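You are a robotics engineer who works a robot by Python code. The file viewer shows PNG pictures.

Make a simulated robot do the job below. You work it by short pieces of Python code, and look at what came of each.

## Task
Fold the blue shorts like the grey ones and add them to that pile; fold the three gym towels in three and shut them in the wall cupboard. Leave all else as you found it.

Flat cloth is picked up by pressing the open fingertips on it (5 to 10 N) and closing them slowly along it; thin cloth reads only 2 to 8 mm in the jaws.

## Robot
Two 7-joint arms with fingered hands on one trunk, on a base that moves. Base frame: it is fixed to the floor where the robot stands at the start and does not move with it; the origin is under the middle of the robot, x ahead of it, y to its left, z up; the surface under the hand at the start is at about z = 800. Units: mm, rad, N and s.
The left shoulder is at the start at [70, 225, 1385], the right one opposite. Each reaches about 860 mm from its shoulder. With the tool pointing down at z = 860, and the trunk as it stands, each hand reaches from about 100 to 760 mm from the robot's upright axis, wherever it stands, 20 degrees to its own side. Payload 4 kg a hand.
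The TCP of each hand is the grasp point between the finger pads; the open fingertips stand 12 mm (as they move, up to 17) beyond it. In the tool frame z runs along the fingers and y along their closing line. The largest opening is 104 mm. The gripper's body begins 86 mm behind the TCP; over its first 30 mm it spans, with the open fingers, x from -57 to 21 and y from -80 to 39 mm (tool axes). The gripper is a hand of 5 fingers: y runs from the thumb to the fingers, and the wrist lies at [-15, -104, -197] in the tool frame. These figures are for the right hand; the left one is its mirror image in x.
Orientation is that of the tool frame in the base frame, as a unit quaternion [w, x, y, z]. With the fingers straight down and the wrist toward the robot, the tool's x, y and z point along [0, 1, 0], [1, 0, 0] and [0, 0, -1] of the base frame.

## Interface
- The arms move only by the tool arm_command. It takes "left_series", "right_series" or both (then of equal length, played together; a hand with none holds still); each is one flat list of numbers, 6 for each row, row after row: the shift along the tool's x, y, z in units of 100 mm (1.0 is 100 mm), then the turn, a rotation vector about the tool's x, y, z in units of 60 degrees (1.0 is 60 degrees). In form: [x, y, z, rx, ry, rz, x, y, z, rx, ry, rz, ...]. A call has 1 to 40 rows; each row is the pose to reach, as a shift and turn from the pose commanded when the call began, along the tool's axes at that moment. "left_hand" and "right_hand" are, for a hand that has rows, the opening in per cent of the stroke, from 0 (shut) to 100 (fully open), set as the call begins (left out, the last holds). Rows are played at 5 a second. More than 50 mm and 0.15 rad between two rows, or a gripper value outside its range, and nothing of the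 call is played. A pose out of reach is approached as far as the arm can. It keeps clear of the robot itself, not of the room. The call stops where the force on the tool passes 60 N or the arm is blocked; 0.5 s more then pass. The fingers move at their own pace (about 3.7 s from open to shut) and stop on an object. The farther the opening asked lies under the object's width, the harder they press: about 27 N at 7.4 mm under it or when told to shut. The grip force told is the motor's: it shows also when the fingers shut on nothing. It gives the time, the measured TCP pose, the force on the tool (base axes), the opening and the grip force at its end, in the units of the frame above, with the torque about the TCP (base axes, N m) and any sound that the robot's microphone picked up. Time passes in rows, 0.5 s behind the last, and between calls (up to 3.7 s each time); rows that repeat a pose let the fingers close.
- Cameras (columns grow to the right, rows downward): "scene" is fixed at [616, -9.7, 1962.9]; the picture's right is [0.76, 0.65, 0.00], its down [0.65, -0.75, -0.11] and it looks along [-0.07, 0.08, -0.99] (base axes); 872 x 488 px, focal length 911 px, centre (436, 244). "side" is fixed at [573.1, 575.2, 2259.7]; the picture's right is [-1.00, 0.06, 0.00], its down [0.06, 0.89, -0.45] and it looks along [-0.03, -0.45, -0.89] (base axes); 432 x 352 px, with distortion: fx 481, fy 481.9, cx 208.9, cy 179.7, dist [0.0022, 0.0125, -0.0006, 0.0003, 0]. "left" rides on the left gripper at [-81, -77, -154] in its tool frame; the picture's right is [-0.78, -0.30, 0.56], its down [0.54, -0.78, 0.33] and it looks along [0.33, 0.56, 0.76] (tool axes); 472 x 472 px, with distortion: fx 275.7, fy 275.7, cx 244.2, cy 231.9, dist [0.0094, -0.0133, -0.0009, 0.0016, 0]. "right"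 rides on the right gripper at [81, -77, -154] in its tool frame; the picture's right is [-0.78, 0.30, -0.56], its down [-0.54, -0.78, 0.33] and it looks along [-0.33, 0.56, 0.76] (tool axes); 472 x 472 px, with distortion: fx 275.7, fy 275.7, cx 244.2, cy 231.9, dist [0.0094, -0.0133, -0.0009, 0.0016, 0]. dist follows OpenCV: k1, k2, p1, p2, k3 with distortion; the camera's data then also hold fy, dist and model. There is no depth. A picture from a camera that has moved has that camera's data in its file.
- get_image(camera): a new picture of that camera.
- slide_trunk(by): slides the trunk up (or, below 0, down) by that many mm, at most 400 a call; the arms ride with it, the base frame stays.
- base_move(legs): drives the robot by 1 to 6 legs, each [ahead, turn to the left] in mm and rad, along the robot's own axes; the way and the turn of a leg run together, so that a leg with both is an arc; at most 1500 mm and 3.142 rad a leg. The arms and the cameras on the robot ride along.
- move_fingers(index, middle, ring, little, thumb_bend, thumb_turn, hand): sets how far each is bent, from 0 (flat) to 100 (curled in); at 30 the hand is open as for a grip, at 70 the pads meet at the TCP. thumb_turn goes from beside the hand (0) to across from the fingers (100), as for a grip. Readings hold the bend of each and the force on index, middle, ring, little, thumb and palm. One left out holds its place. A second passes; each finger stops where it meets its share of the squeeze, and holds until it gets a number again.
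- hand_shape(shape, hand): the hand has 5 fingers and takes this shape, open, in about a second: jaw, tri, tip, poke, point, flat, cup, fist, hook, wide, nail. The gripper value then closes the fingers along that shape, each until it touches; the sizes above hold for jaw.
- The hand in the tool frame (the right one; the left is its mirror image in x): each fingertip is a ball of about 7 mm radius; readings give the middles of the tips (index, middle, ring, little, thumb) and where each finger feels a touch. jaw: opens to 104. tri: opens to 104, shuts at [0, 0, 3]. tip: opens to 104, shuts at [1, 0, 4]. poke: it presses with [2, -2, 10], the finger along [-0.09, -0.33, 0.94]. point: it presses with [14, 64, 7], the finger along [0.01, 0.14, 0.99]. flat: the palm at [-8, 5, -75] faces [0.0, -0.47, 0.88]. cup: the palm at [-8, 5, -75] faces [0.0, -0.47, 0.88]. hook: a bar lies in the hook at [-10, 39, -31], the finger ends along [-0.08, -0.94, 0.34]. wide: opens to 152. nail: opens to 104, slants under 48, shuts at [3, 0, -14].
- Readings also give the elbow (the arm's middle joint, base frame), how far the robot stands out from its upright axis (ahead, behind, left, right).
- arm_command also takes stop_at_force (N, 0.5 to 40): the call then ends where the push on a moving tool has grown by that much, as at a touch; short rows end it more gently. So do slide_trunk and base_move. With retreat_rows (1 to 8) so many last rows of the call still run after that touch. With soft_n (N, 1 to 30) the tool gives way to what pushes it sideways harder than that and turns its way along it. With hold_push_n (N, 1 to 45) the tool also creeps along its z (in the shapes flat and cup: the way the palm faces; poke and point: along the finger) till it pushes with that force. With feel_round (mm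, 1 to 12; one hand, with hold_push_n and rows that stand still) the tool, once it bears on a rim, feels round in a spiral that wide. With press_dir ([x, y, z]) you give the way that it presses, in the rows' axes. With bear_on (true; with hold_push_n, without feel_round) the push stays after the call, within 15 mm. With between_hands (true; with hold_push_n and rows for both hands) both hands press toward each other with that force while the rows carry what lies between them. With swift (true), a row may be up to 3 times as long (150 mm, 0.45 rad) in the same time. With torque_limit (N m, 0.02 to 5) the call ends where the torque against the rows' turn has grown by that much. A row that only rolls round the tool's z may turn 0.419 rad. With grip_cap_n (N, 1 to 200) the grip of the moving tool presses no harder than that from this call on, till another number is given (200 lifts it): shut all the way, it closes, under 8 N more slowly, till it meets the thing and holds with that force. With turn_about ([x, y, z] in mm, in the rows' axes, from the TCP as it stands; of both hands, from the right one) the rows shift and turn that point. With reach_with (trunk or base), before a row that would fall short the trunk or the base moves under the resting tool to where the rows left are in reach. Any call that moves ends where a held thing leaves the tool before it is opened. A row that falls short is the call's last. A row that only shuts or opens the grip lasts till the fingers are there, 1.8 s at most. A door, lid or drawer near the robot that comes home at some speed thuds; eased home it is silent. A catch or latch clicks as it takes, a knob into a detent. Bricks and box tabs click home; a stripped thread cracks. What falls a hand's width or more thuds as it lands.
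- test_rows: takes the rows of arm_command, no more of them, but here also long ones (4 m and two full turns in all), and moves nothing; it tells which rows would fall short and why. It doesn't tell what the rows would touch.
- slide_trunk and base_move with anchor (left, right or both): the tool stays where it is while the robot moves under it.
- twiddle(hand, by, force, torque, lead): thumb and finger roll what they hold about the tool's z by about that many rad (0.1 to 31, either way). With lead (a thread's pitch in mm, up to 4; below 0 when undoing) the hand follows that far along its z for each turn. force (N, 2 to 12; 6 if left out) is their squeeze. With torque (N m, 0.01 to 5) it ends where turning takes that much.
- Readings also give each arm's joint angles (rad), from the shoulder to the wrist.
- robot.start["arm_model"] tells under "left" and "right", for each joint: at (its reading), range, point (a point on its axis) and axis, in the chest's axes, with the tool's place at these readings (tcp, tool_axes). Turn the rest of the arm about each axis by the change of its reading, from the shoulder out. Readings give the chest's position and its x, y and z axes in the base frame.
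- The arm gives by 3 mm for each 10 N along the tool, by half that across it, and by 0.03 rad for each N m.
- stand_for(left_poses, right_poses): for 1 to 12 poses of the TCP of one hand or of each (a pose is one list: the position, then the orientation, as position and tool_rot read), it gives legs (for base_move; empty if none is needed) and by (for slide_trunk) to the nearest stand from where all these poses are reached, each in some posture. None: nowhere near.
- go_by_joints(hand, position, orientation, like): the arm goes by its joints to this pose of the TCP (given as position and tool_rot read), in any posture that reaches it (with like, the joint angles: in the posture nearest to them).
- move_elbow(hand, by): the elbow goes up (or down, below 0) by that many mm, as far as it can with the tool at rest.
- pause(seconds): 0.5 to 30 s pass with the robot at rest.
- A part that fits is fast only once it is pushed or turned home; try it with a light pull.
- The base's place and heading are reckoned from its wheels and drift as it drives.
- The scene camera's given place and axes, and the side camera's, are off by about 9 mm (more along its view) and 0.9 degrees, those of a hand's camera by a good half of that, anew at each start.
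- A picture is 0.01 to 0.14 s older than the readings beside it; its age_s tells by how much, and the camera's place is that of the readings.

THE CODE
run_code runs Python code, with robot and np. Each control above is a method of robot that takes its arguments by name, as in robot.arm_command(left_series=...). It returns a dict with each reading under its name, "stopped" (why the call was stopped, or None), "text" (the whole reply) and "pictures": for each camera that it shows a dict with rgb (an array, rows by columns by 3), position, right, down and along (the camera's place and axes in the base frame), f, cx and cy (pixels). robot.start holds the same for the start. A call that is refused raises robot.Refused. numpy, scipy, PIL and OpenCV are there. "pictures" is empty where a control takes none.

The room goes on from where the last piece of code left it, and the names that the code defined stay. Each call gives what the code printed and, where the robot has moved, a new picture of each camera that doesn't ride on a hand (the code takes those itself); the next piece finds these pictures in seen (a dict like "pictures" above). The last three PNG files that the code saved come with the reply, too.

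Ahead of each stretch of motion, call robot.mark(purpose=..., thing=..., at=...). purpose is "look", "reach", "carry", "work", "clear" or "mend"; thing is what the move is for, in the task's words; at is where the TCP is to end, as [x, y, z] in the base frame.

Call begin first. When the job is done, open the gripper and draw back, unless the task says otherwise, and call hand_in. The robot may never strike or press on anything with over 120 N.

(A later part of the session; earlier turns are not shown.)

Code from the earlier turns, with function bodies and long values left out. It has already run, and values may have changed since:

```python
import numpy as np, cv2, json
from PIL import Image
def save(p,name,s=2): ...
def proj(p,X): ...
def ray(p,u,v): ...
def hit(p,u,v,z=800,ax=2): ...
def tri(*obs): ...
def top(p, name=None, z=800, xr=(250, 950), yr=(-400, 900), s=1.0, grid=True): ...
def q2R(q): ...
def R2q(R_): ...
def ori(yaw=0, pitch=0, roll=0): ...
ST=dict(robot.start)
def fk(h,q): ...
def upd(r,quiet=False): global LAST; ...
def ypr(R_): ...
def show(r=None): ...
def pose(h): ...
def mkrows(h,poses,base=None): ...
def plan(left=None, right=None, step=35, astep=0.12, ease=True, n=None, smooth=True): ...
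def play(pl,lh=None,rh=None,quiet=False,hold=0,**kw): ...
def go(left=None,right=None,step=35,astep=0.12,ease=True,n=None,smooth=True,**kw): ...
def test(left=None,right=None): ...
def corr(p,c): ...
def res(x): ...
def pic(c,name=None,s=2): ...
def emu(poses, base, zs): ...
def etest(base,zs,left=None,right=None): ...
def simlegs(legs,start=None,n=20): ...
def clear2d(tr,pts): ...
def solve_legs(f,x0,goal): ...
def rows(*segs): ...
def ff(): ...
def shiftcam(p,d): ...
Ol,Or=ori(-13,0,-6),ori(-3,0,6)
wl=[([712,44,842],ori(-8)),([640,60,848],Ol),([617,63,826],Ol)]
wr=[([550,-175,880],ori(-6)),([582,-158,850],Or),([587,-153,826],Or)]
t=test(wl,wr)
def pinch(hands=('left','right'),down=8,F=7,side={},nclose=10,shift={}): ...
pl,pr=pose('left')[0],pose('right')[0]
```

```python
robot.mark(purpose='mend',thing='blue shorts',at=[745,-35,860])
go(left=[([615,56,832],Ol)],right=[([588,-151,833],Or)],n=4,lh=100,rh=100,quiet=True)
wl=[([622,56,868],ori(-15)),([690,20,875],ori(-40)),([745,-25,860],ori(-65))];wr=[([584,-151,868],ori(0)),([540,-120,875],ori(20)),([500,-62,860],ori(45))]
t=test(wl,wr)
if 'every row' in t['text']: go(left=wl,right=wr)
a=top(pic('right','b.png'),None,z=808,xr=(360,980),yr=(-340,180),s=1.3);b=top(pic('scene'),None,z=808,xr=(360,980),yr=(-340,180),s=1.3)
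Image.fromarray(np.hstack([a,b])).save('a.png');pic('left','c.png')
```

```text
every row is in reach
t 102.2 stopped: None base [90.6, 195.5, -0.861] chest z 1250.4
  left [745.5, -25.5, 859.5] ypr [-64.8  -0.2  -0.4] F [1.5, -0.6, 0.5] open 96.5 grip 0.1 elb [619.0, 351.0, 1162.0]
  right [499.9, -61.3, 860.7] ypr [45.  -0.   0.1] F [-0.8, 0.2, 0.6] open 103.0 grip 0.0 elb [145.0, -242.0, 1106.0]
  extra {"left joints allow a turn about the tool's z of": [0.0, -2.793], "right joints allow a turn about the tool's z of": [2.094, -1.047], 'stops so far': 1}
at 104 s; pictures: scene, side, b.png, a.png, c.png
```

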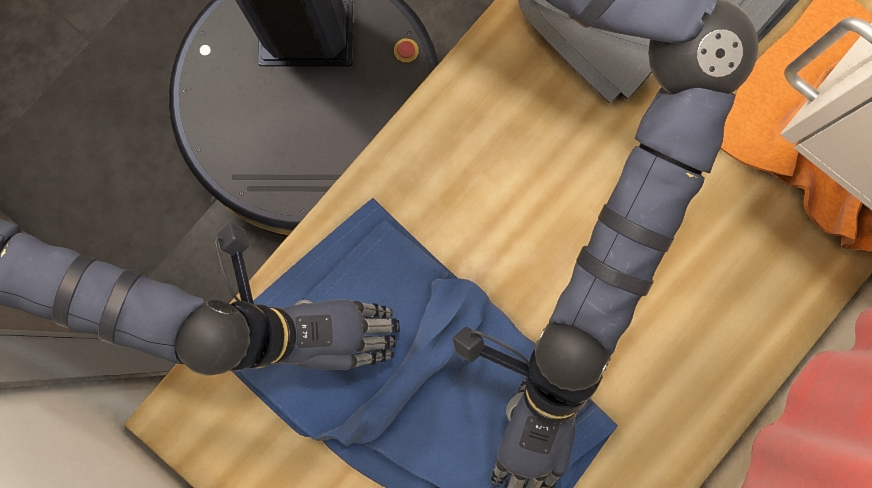

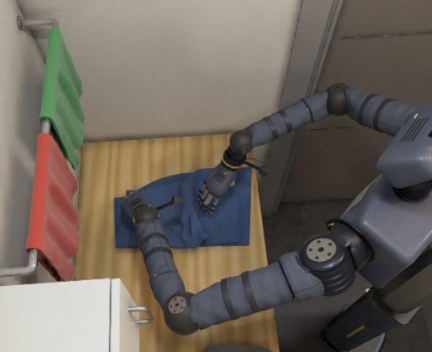

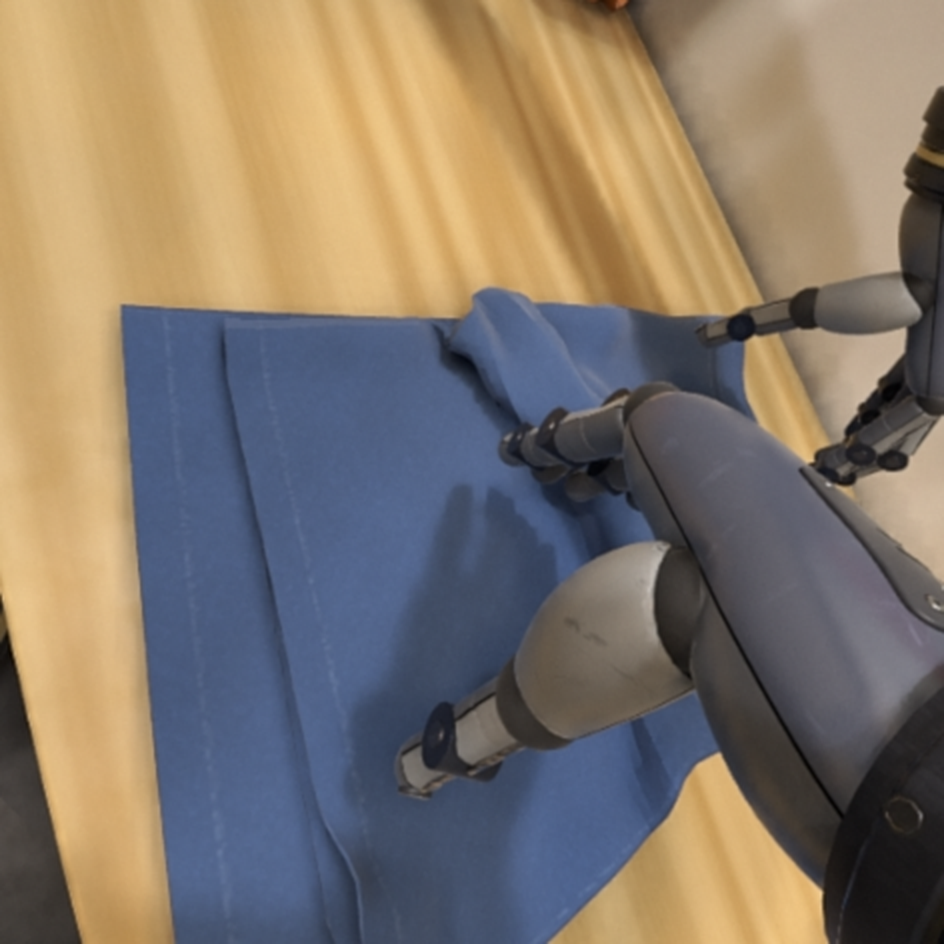

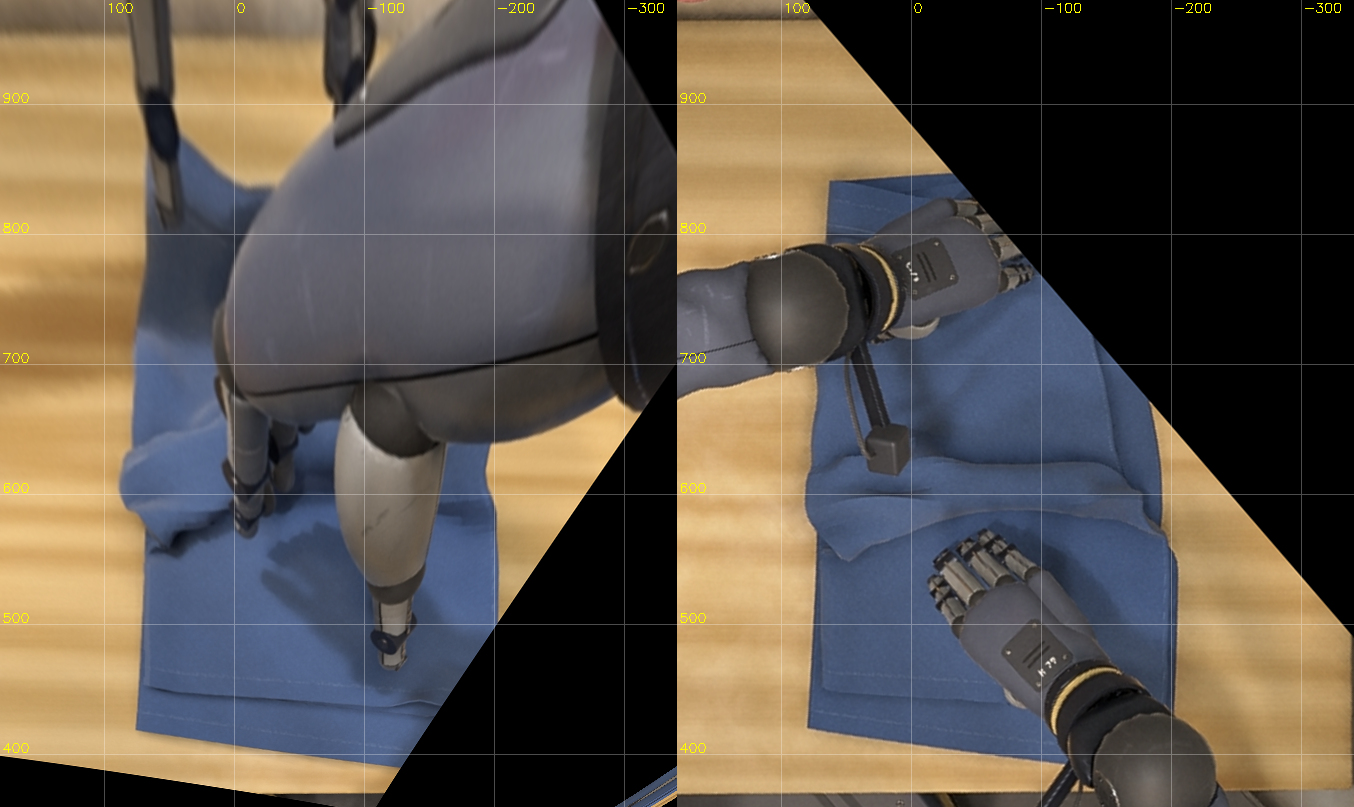

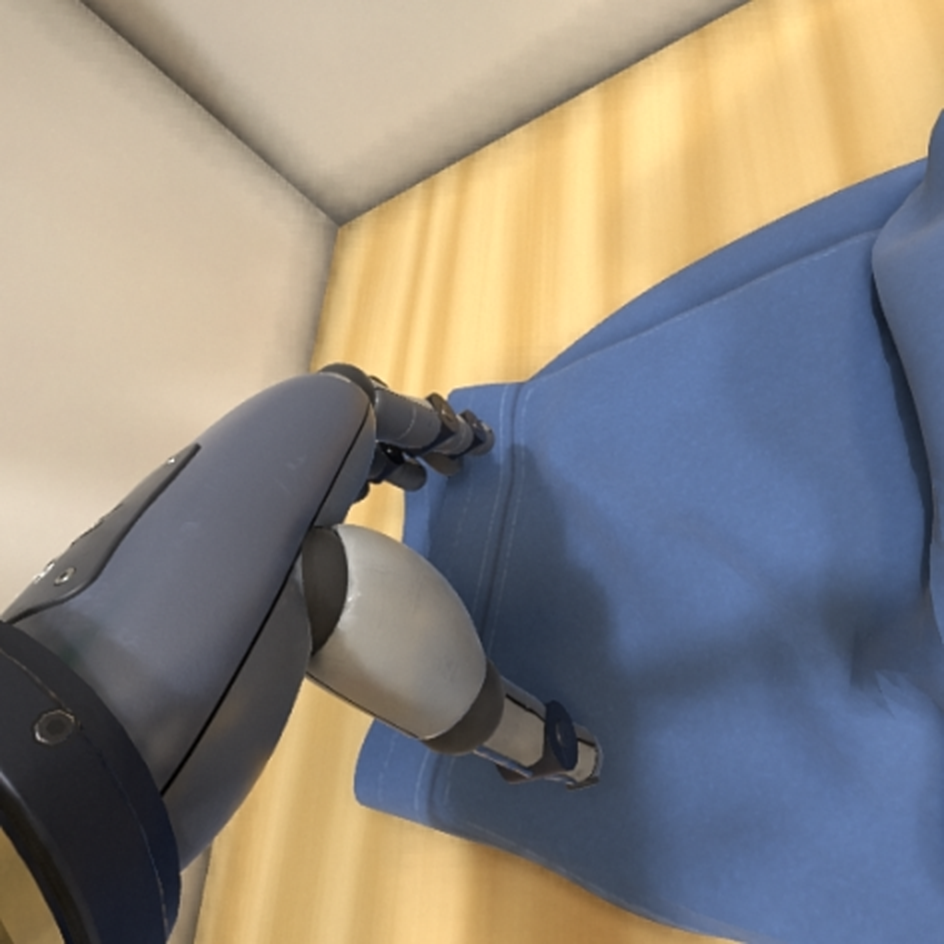

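```python
def slide(left=None,right=None,F=4,step=14,pre=5,down=5):
    pl=plan(left=left,right=right,step=step)
    pl={h:[(pose(h)[0]+[0,0,-down],pose(h)[1])]*pre+[(p+[0,0,-down],R_) for p,R_ in v] for h,v in pl.items()}
    return play(pl,hold_push_n=F)
robot.mark(purpose='mend',thing='blue shorts',at=[790,-35,817])
go(left=[([745,-25,826],ori(-65))],right=[([502,-62,826],ori(45))],step=20,quiet=True)
slide(left=[([792,-36,826],ori(-67))],right=[([460,-57,826],ori(42))],F=3,step=8)
a=top(pic('right','b.png'),None,z=808,xr=(360,980),yr=(-340,180),s=1.3);b=top(pic('scene'),None,z=808,xr=(360,980),yr=(-340,180),s=1.3)
Image.fromarray(np.hstack([a,b])).save('a.png');pic('left','c.png')
```

```text
t 107.8 stopped: None base [90.6, 195.5, -0.861] chest z 1250.4
  left [791.8, -36.4, 816.5] ypr [-67.2   0.2  -0.2] F [-0.8, 0.4, 4.4] open 96.5 grip 0.1 elb [616.0, 310.0, 1135.0]
  right [460.7, -57.3, 815.9] ypr [42.4  0.1 -0.3] F [2.0, 0.2, 3.3] open 103.0 grip 0.1 elb [110.0, -248.0, 1080.0]
  extra {"left joints allow a turn about the tool's z of": [0.0, 0.0], "right joints allow a turn about the tool's z of": [1.92, -1.396], 'stops so far': 1}
at 109 s; pictures: scene, side, b.png, a.png, c.png
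```

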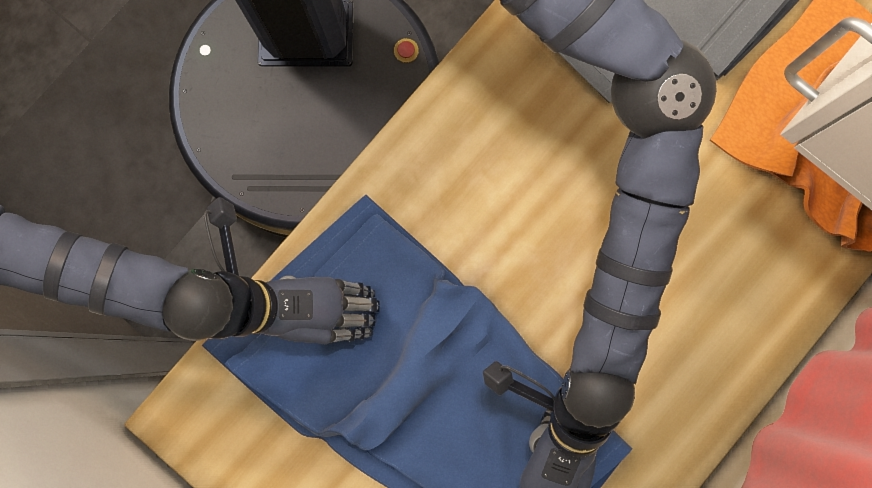

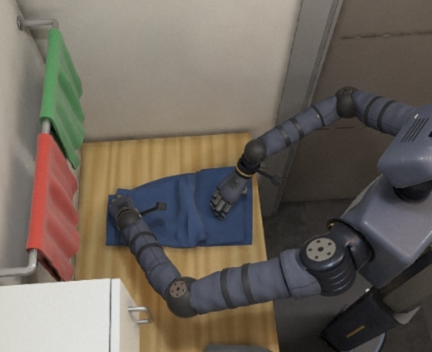

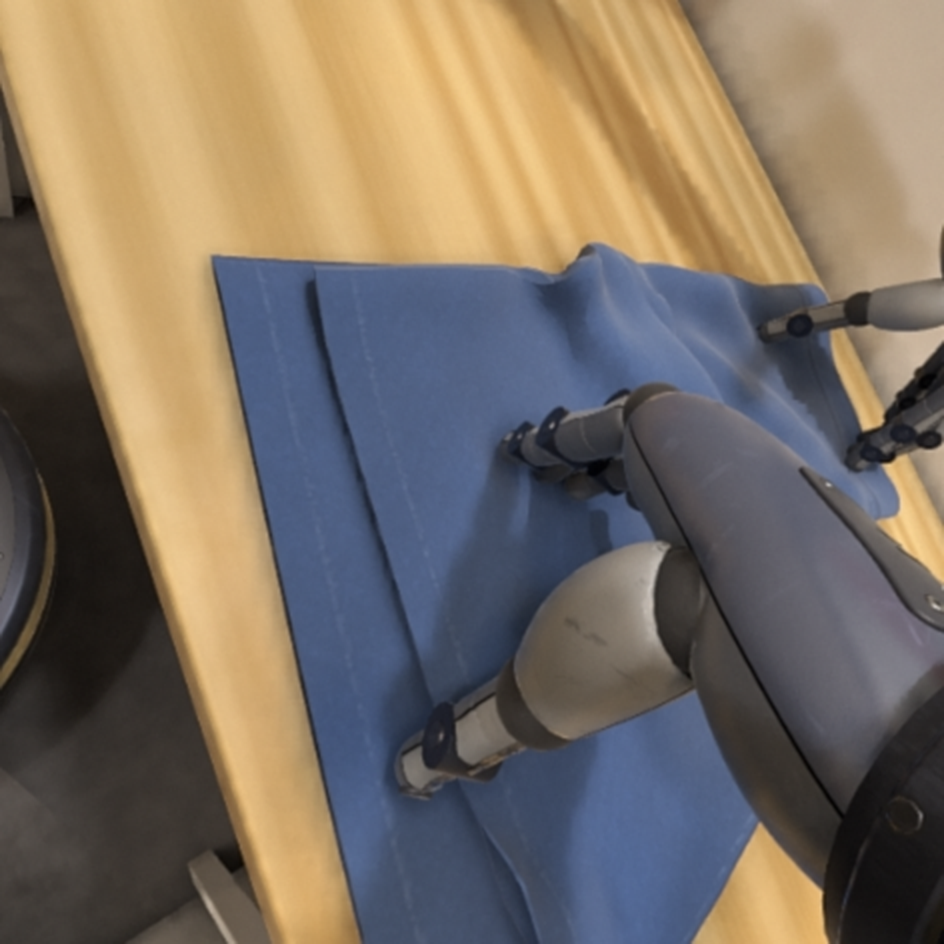

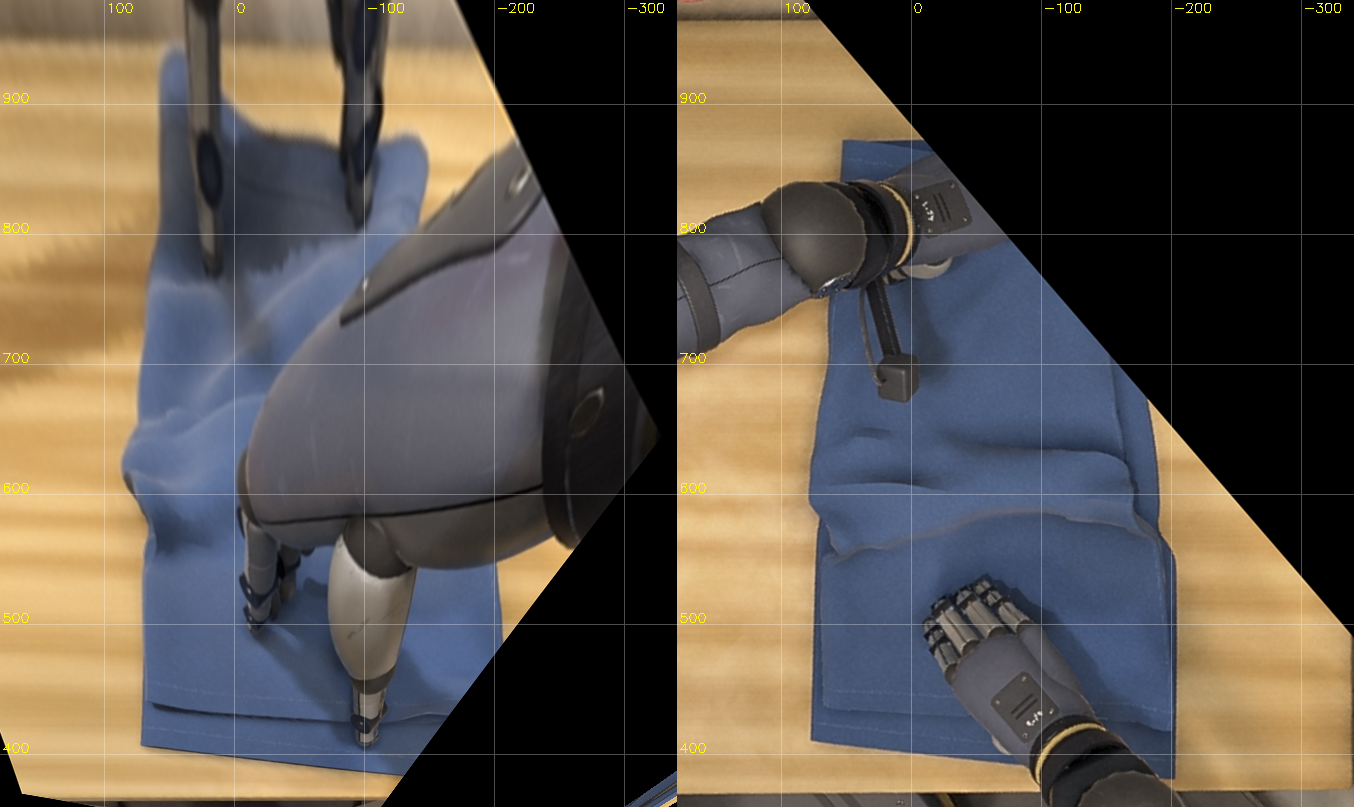

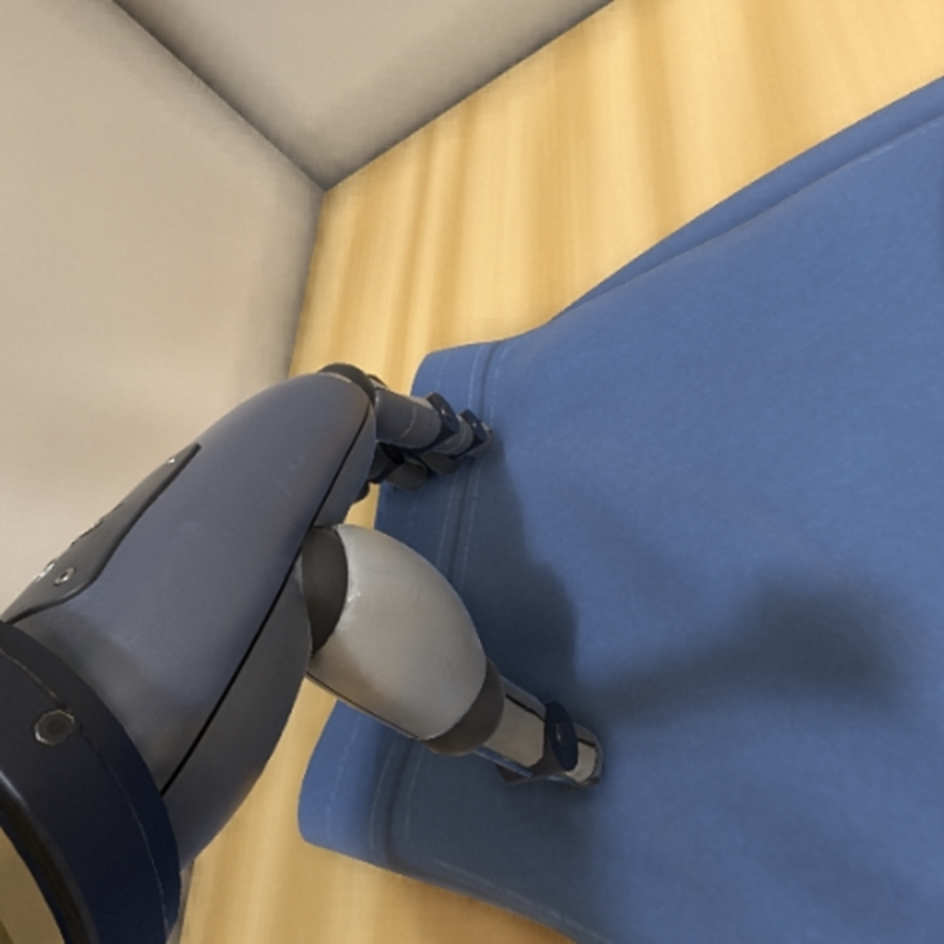

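```python
robot.mark(purpose='mend',thing='blue shorts',at=[795,-100,817])
wl=[([792,-38,840],ori(-62)),([793,-80,852],ori(-30)),([795,-100,838],ori(-15))];wr=[([461,-58,840],ori(38)),([462,-80,852],ori(10)),([463,-90,838],ori(-5))]
t=test(wl,wr)
if 'every row' in t['text']: go(left=wl,right=wr,lh=30,rh=30,astep=0.09,hold=2)
a=top(pic('right','b.png'),None,z=808,xr=(360,980),yr=(-340,180),s=1.3);b=top(pic('left','c.png'),None,z=808,xr=(360,980),yr=(-340,180),s=1.3)
Image.fromarray(np.hstack([a,b])).save('a.png')
```

```text
every row is in reach
t 112.6 stopped: None base [90.6, 195.5, -0.861] chest z 1250.6
  left [795.7, -99.8, 836.1] ypr [-14.8   0.1   0.1] F [0.1, -1.3, 1.1] open 29.4 grip 0.0 elb [604.0, 224.0, 1120.0]
  right [463.1, -90.6, 837.6] ypr [-5.2 -0.2  0.2] F [-1.0, 0.3, 1.4] open 30.8 grip 0.1 elb [82.0, -238.0, 1048.0]
  extra {'left_mean force': [0.06, -1.31, 1.36], 'right_mean force': [-0.96, 0.11, 1.48], "left joints allow a turn about the tool's z of": [0.873, -0.873], "right joints allow a turn about the tool's z of": [1.396, -2.269], 'stops so far': 1}
at 113 s; pictures: scene, side, b.png, c.png, a.png
```

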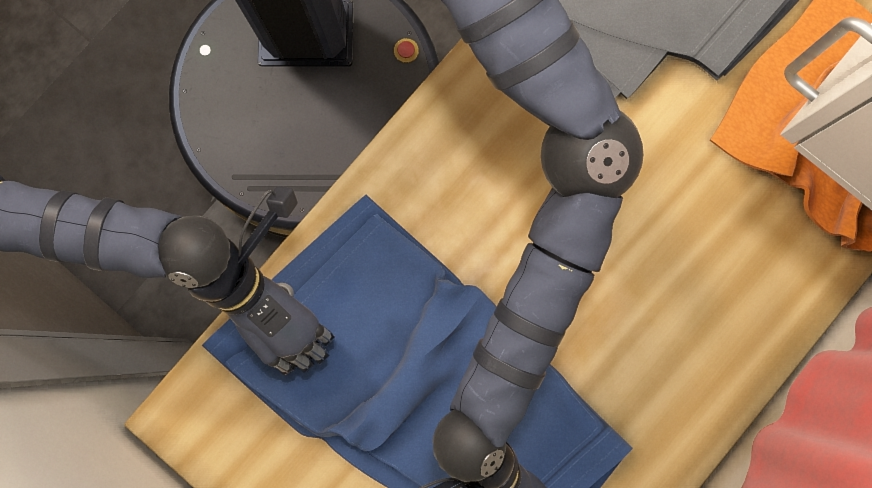

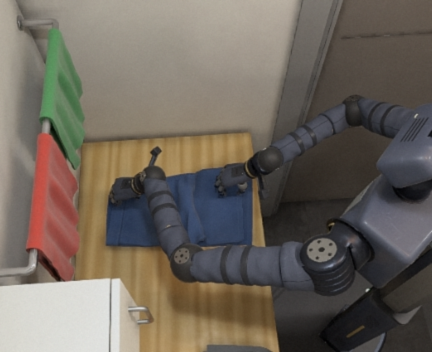

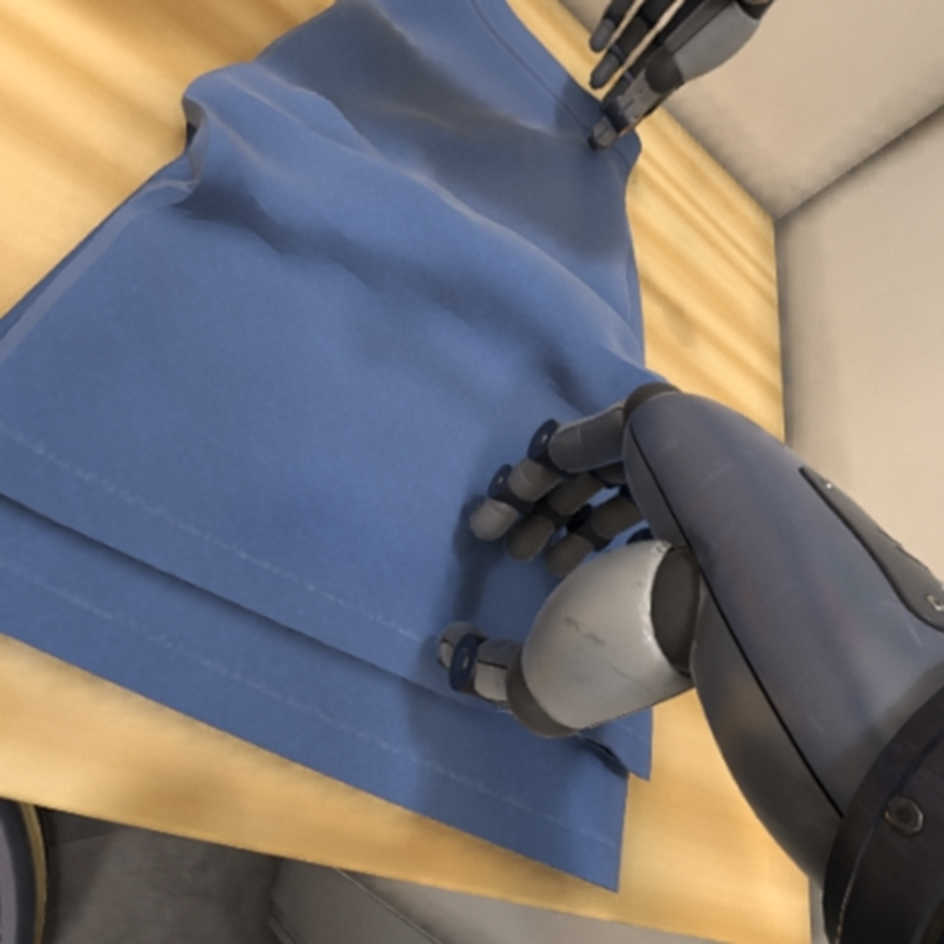

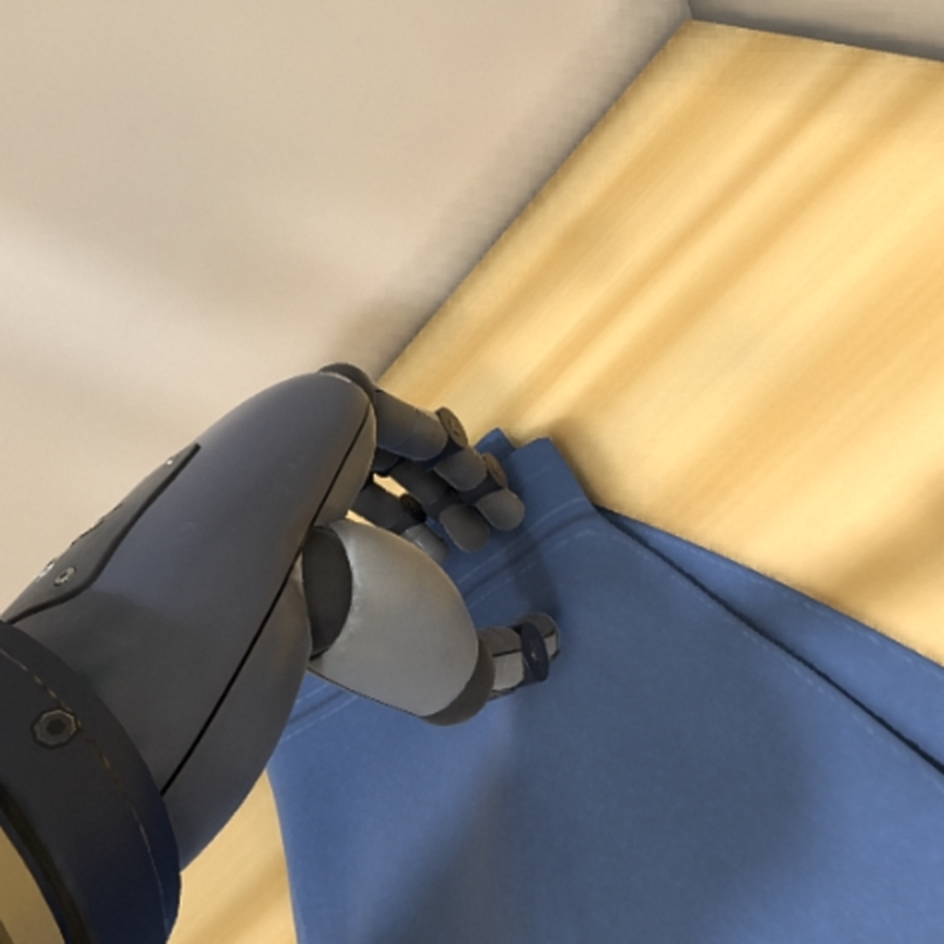

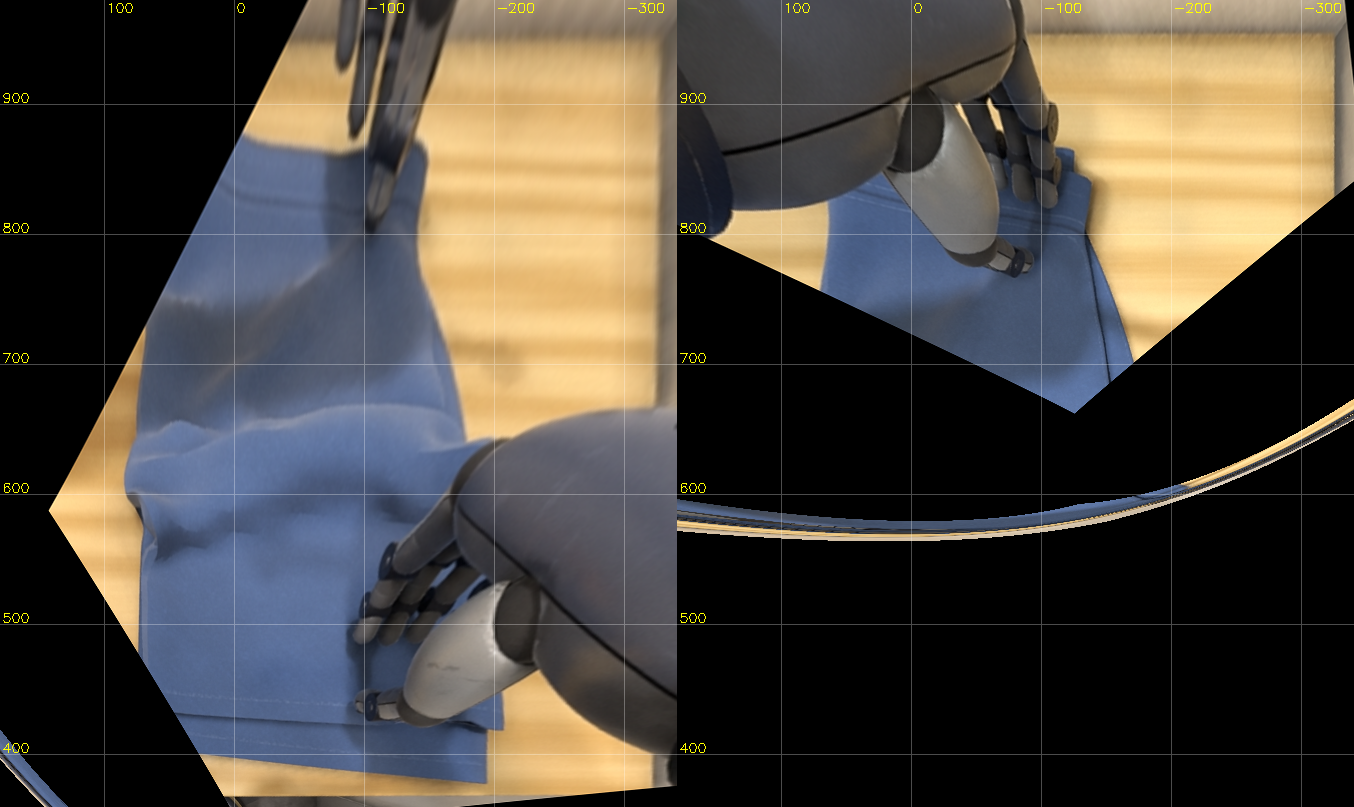

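```python
pinch(down=18,F=6,nclose=8)
pic('right','a.png')
pl,Rl=pose('left');pr,Rr_=pose('right')
go(left=[(pl+[2,2,14],Rl),(pl+[14,8,14],Rl)],right=[(pr+[-4,2,14],Rr_),(pr+[-30,10,14],Rr_)],step=8)
a=top(pic('right','b.png'),None,z=808,xr=(360,980),yr=(-340,180),s=1.3);b=top(pic('scene'),None,z=808,xr=(360,980),yr=(-340,180),s=1.3)
Image.fromarray(np.hstack([a,b])).save('c.png')
```

```text
t 114.1 stopped: None base [90.6, 195.5, -0.861] chest z 1250.7
  left [796.5, -99.7, 816.7] ypr [-14.8   0.3   0. ] F [-2.1, -0.6, 3.9] open 30.6 grip 0.1 elb [598.0, 218.0, 1111.0]
  right [462.3, -89.5, 821.6] ypr [-5.1 -0.2  0.1] F [0.2, -0.3, 2.2] open 30.8 grip 0.0 elb [80.0, -233.0, 1041.0]
  extra {'left_mean force': [-1.58, -0.95, 1.28], 'right_mean force': [0.1, -0.41, 2.3], "left joints allow a turn about the tool's z of": [0.698, -0.873], "right joints allow a turn about the tool's z of": [1.396, -2.094], 'stops so far': 1}
t 120.7 stopped: None base [90.6, 195.5, -0.861] chest z 1250.6
  left [796.1, -99.6, 817.2] ypr [-15.    0.2   0.1] F [-0.5, -1.1, 6.0] open 0.0 grip 27.0 elb [598.0, 219.0, 1111.0]
  right [462.0, -89.9, 817.7] ypr [-5.1 -0.2  0.1] F [-0.3, 0.5, 2.1] open 0.0 grip 27.1 elb [80.0, -232.0, 1040.0]
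  extra {'left_mean force': [-0.55, -1.08, 5.97], 'right_mean force': [-0.45, 0.47, 1.94], "left joints allow a turn about the tool's z of": [0.698, -0.873], "right joints allow a turn about the tool's z of": [1.396, -2.094], 'stops so far': 1}
t 123.2 stopped: None base [90.6, 195.5, -0.861] chest z 1250.6
  left [809.7, -91.7, 828.1] ypr [-15.    0.1   0.1] F [-1.8, -0.8, 1.9] open 0.0 grip 27.2 elb [602.0, 225.0, 1116.0]
  right [432.4, -80.2, 830.7] ypr [-5.1 -0.2  0.2] F [-1.0, -0.4, 0.7] open 0.0 grip 2.6 elb [58.0, -240.0, 1038.0]
  extra {"left joints allow a turn about the tool's z of": [0.698, -0.873], "right joints allow a turn about the tool's z of": [1.396, -2.793], 'stops so far': 1}
at 123 s; pictures: scene, side, a.png, b.png, c.png
```

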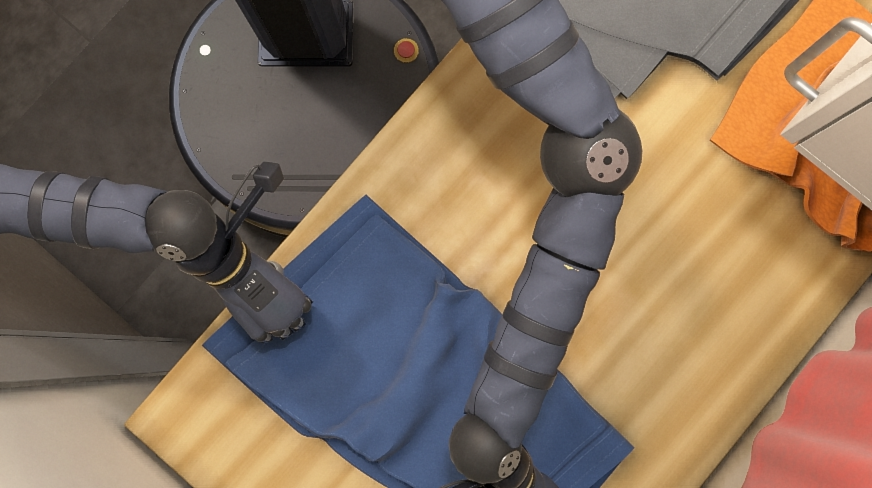

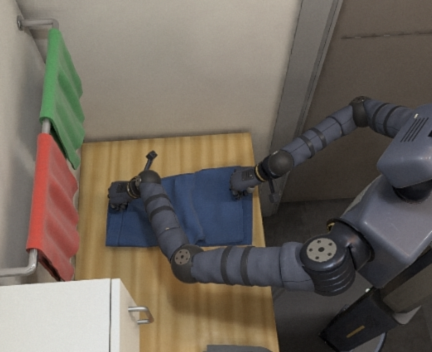

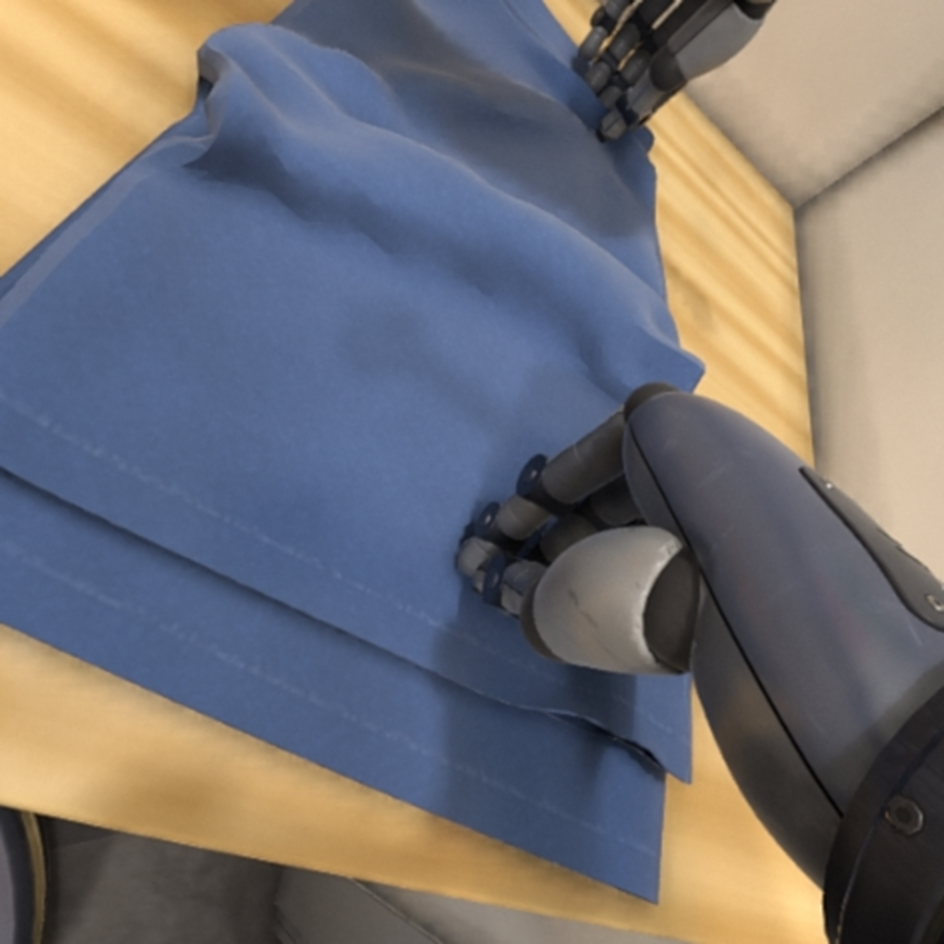

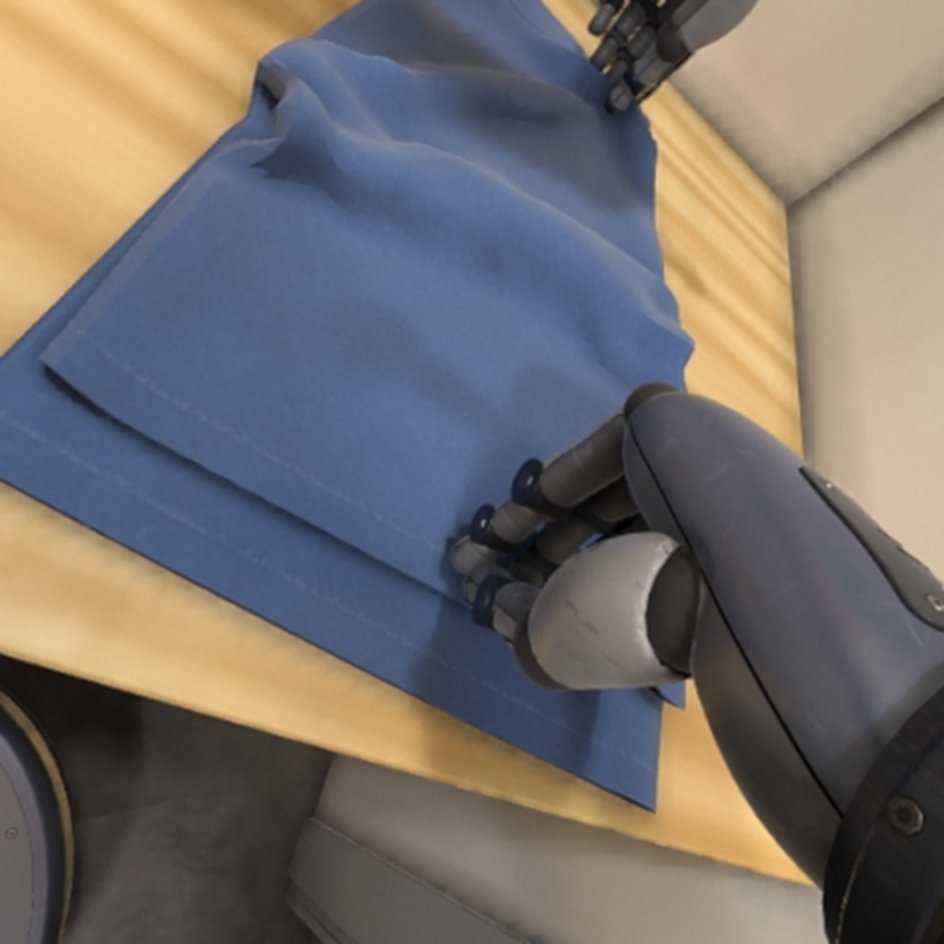

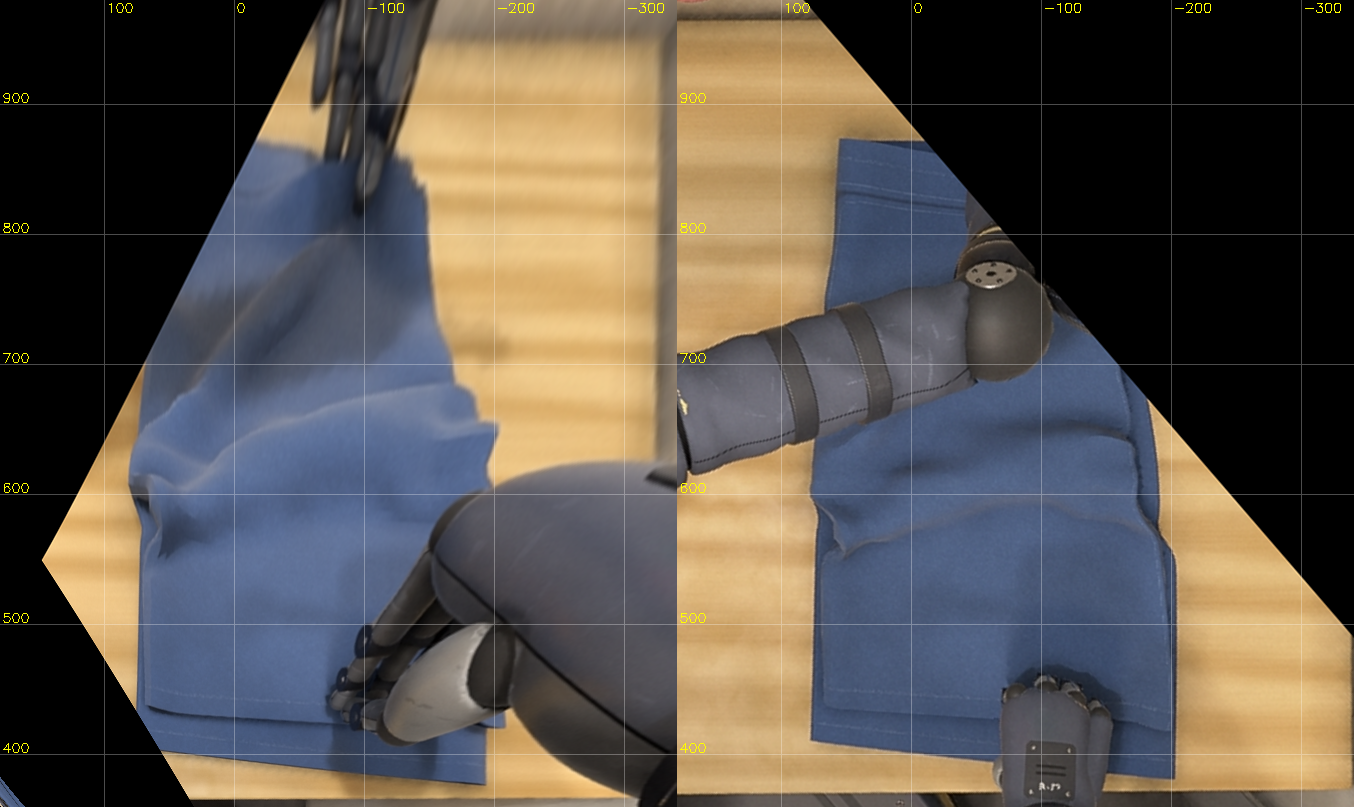

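```python
def press(hands,F=7,nmax=3):
    for k in range(nmax):
        a={h+'_series':rows(*[(0,0,0)]*4) for h in hands}
        upd(robot.arm_command(**a,hold_push_n=F),True)
        f=[-q2R(ST[h+'_tool_rot']).inv().apply(ST[h+'_contact_force'])[2] for h in hands]
        if min(f)>F-2: break
    show()
def close(hands,F=7,n=8,shift={}):
    a={}
    for h in hands:
        s=shift.get(h,0);a[h+'_series']=rows(*[(0,s*min(1,(i+1)/max(1,n-2)),0) for i in range(n)]);a[h+'_hand']=0
    return upd(robot.arm_command(**a,hold_push_n=F))
robot.mark(purpose='mend',thing='blue shorts',at=[463,-90,816])
go(right=[([455,-88,835],ori(-5)),([463,-90,828],ori(-5)),([463,-90,815.5],ori(-5))],rh=30,step=7,quiet=True)
press(['right'],6)
close(['right'],6,n=6)
pic('right','a.png')
pr,Rr_=pose('right')
go(right=[(pr+[-4,2,14],Rr_),(pr+[-28,10,14],Rr_)],step=8)
a=top(pic('right','b.png'),None,z=808,xr=(360,980),yr=(-340,180),s=1.3);b=top(pic('scene'),None,z=808,xr=(360,980),yr=(-340,180),s=1.3)
Image.fromarray(np.hstack([a,b])).save('c.png')
```

```text
t 126.3 stopped: None base [90.6, 195.5, -0.861] chest z 1250.6
  left [809.4, -91.5, 828.0] ypr [-15.    0.1   0.1] F [-1.6, -0.8, 1.9] open 0.0 grip 27.1 elb [602.0, 225.0, 1116.0]
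  right [463.6, -89.3, 816.4] ypr [-5.1 -0.2  0.2] F [-1.5, -0.1, 4.8] open 32.7 grip 0.0 elb [79.0, -229.0, 1037.0]
t 129.5 stopped: None base [90.6, 195.5, -0.861] chest z 1250.6
  left [809.4, -91.5, 828.1] ypr [-15.    0.1   0.1] F [-1.4, -0.7, 1.7] open 0.0 grip 27.3 elb [602.0, 225.0, 1116.0]
  right [463.5, -89.3, 817.3] ypr [-4.9  0.2  0.2] F [-1.3, 0.4, 5.4] open 0.0 grip 26.1 elb [78.0, -230.0, 1037.0]
  extra {'left_mean force': [-1.38, -0.69, 1.79], 'right_mean force': [-2.15, -0.47, 6.34], "right joints allow a turn about the tool's z of": [1.396, -2.094], 'stops so far': 1}
t 131.2 stopped: None base [90.6, 195.5, -0.861] chest z 1250.6
  left [809.1, -91.8, 827.7] ypr [-15.   -0.    0.2] F [-3.5, -0.5, 2.0] open 0.0 grip 27.3 elb [602.0, 225.0, 1116.0]
  right [436.0, -79.5, 829.2] ypr [-4.9  0.1  0.1] F [3.0, 0.3, 0.8] open 0.0 grip 26.7 elb [58.0, -236.0, 1034.0]
  extra {"right joints allow a turn about the tool's z of": [1.396, -2.618], 'stops so far': 1}
at 131 s; pictures: scene, side, a.png, b.png, c.png
```

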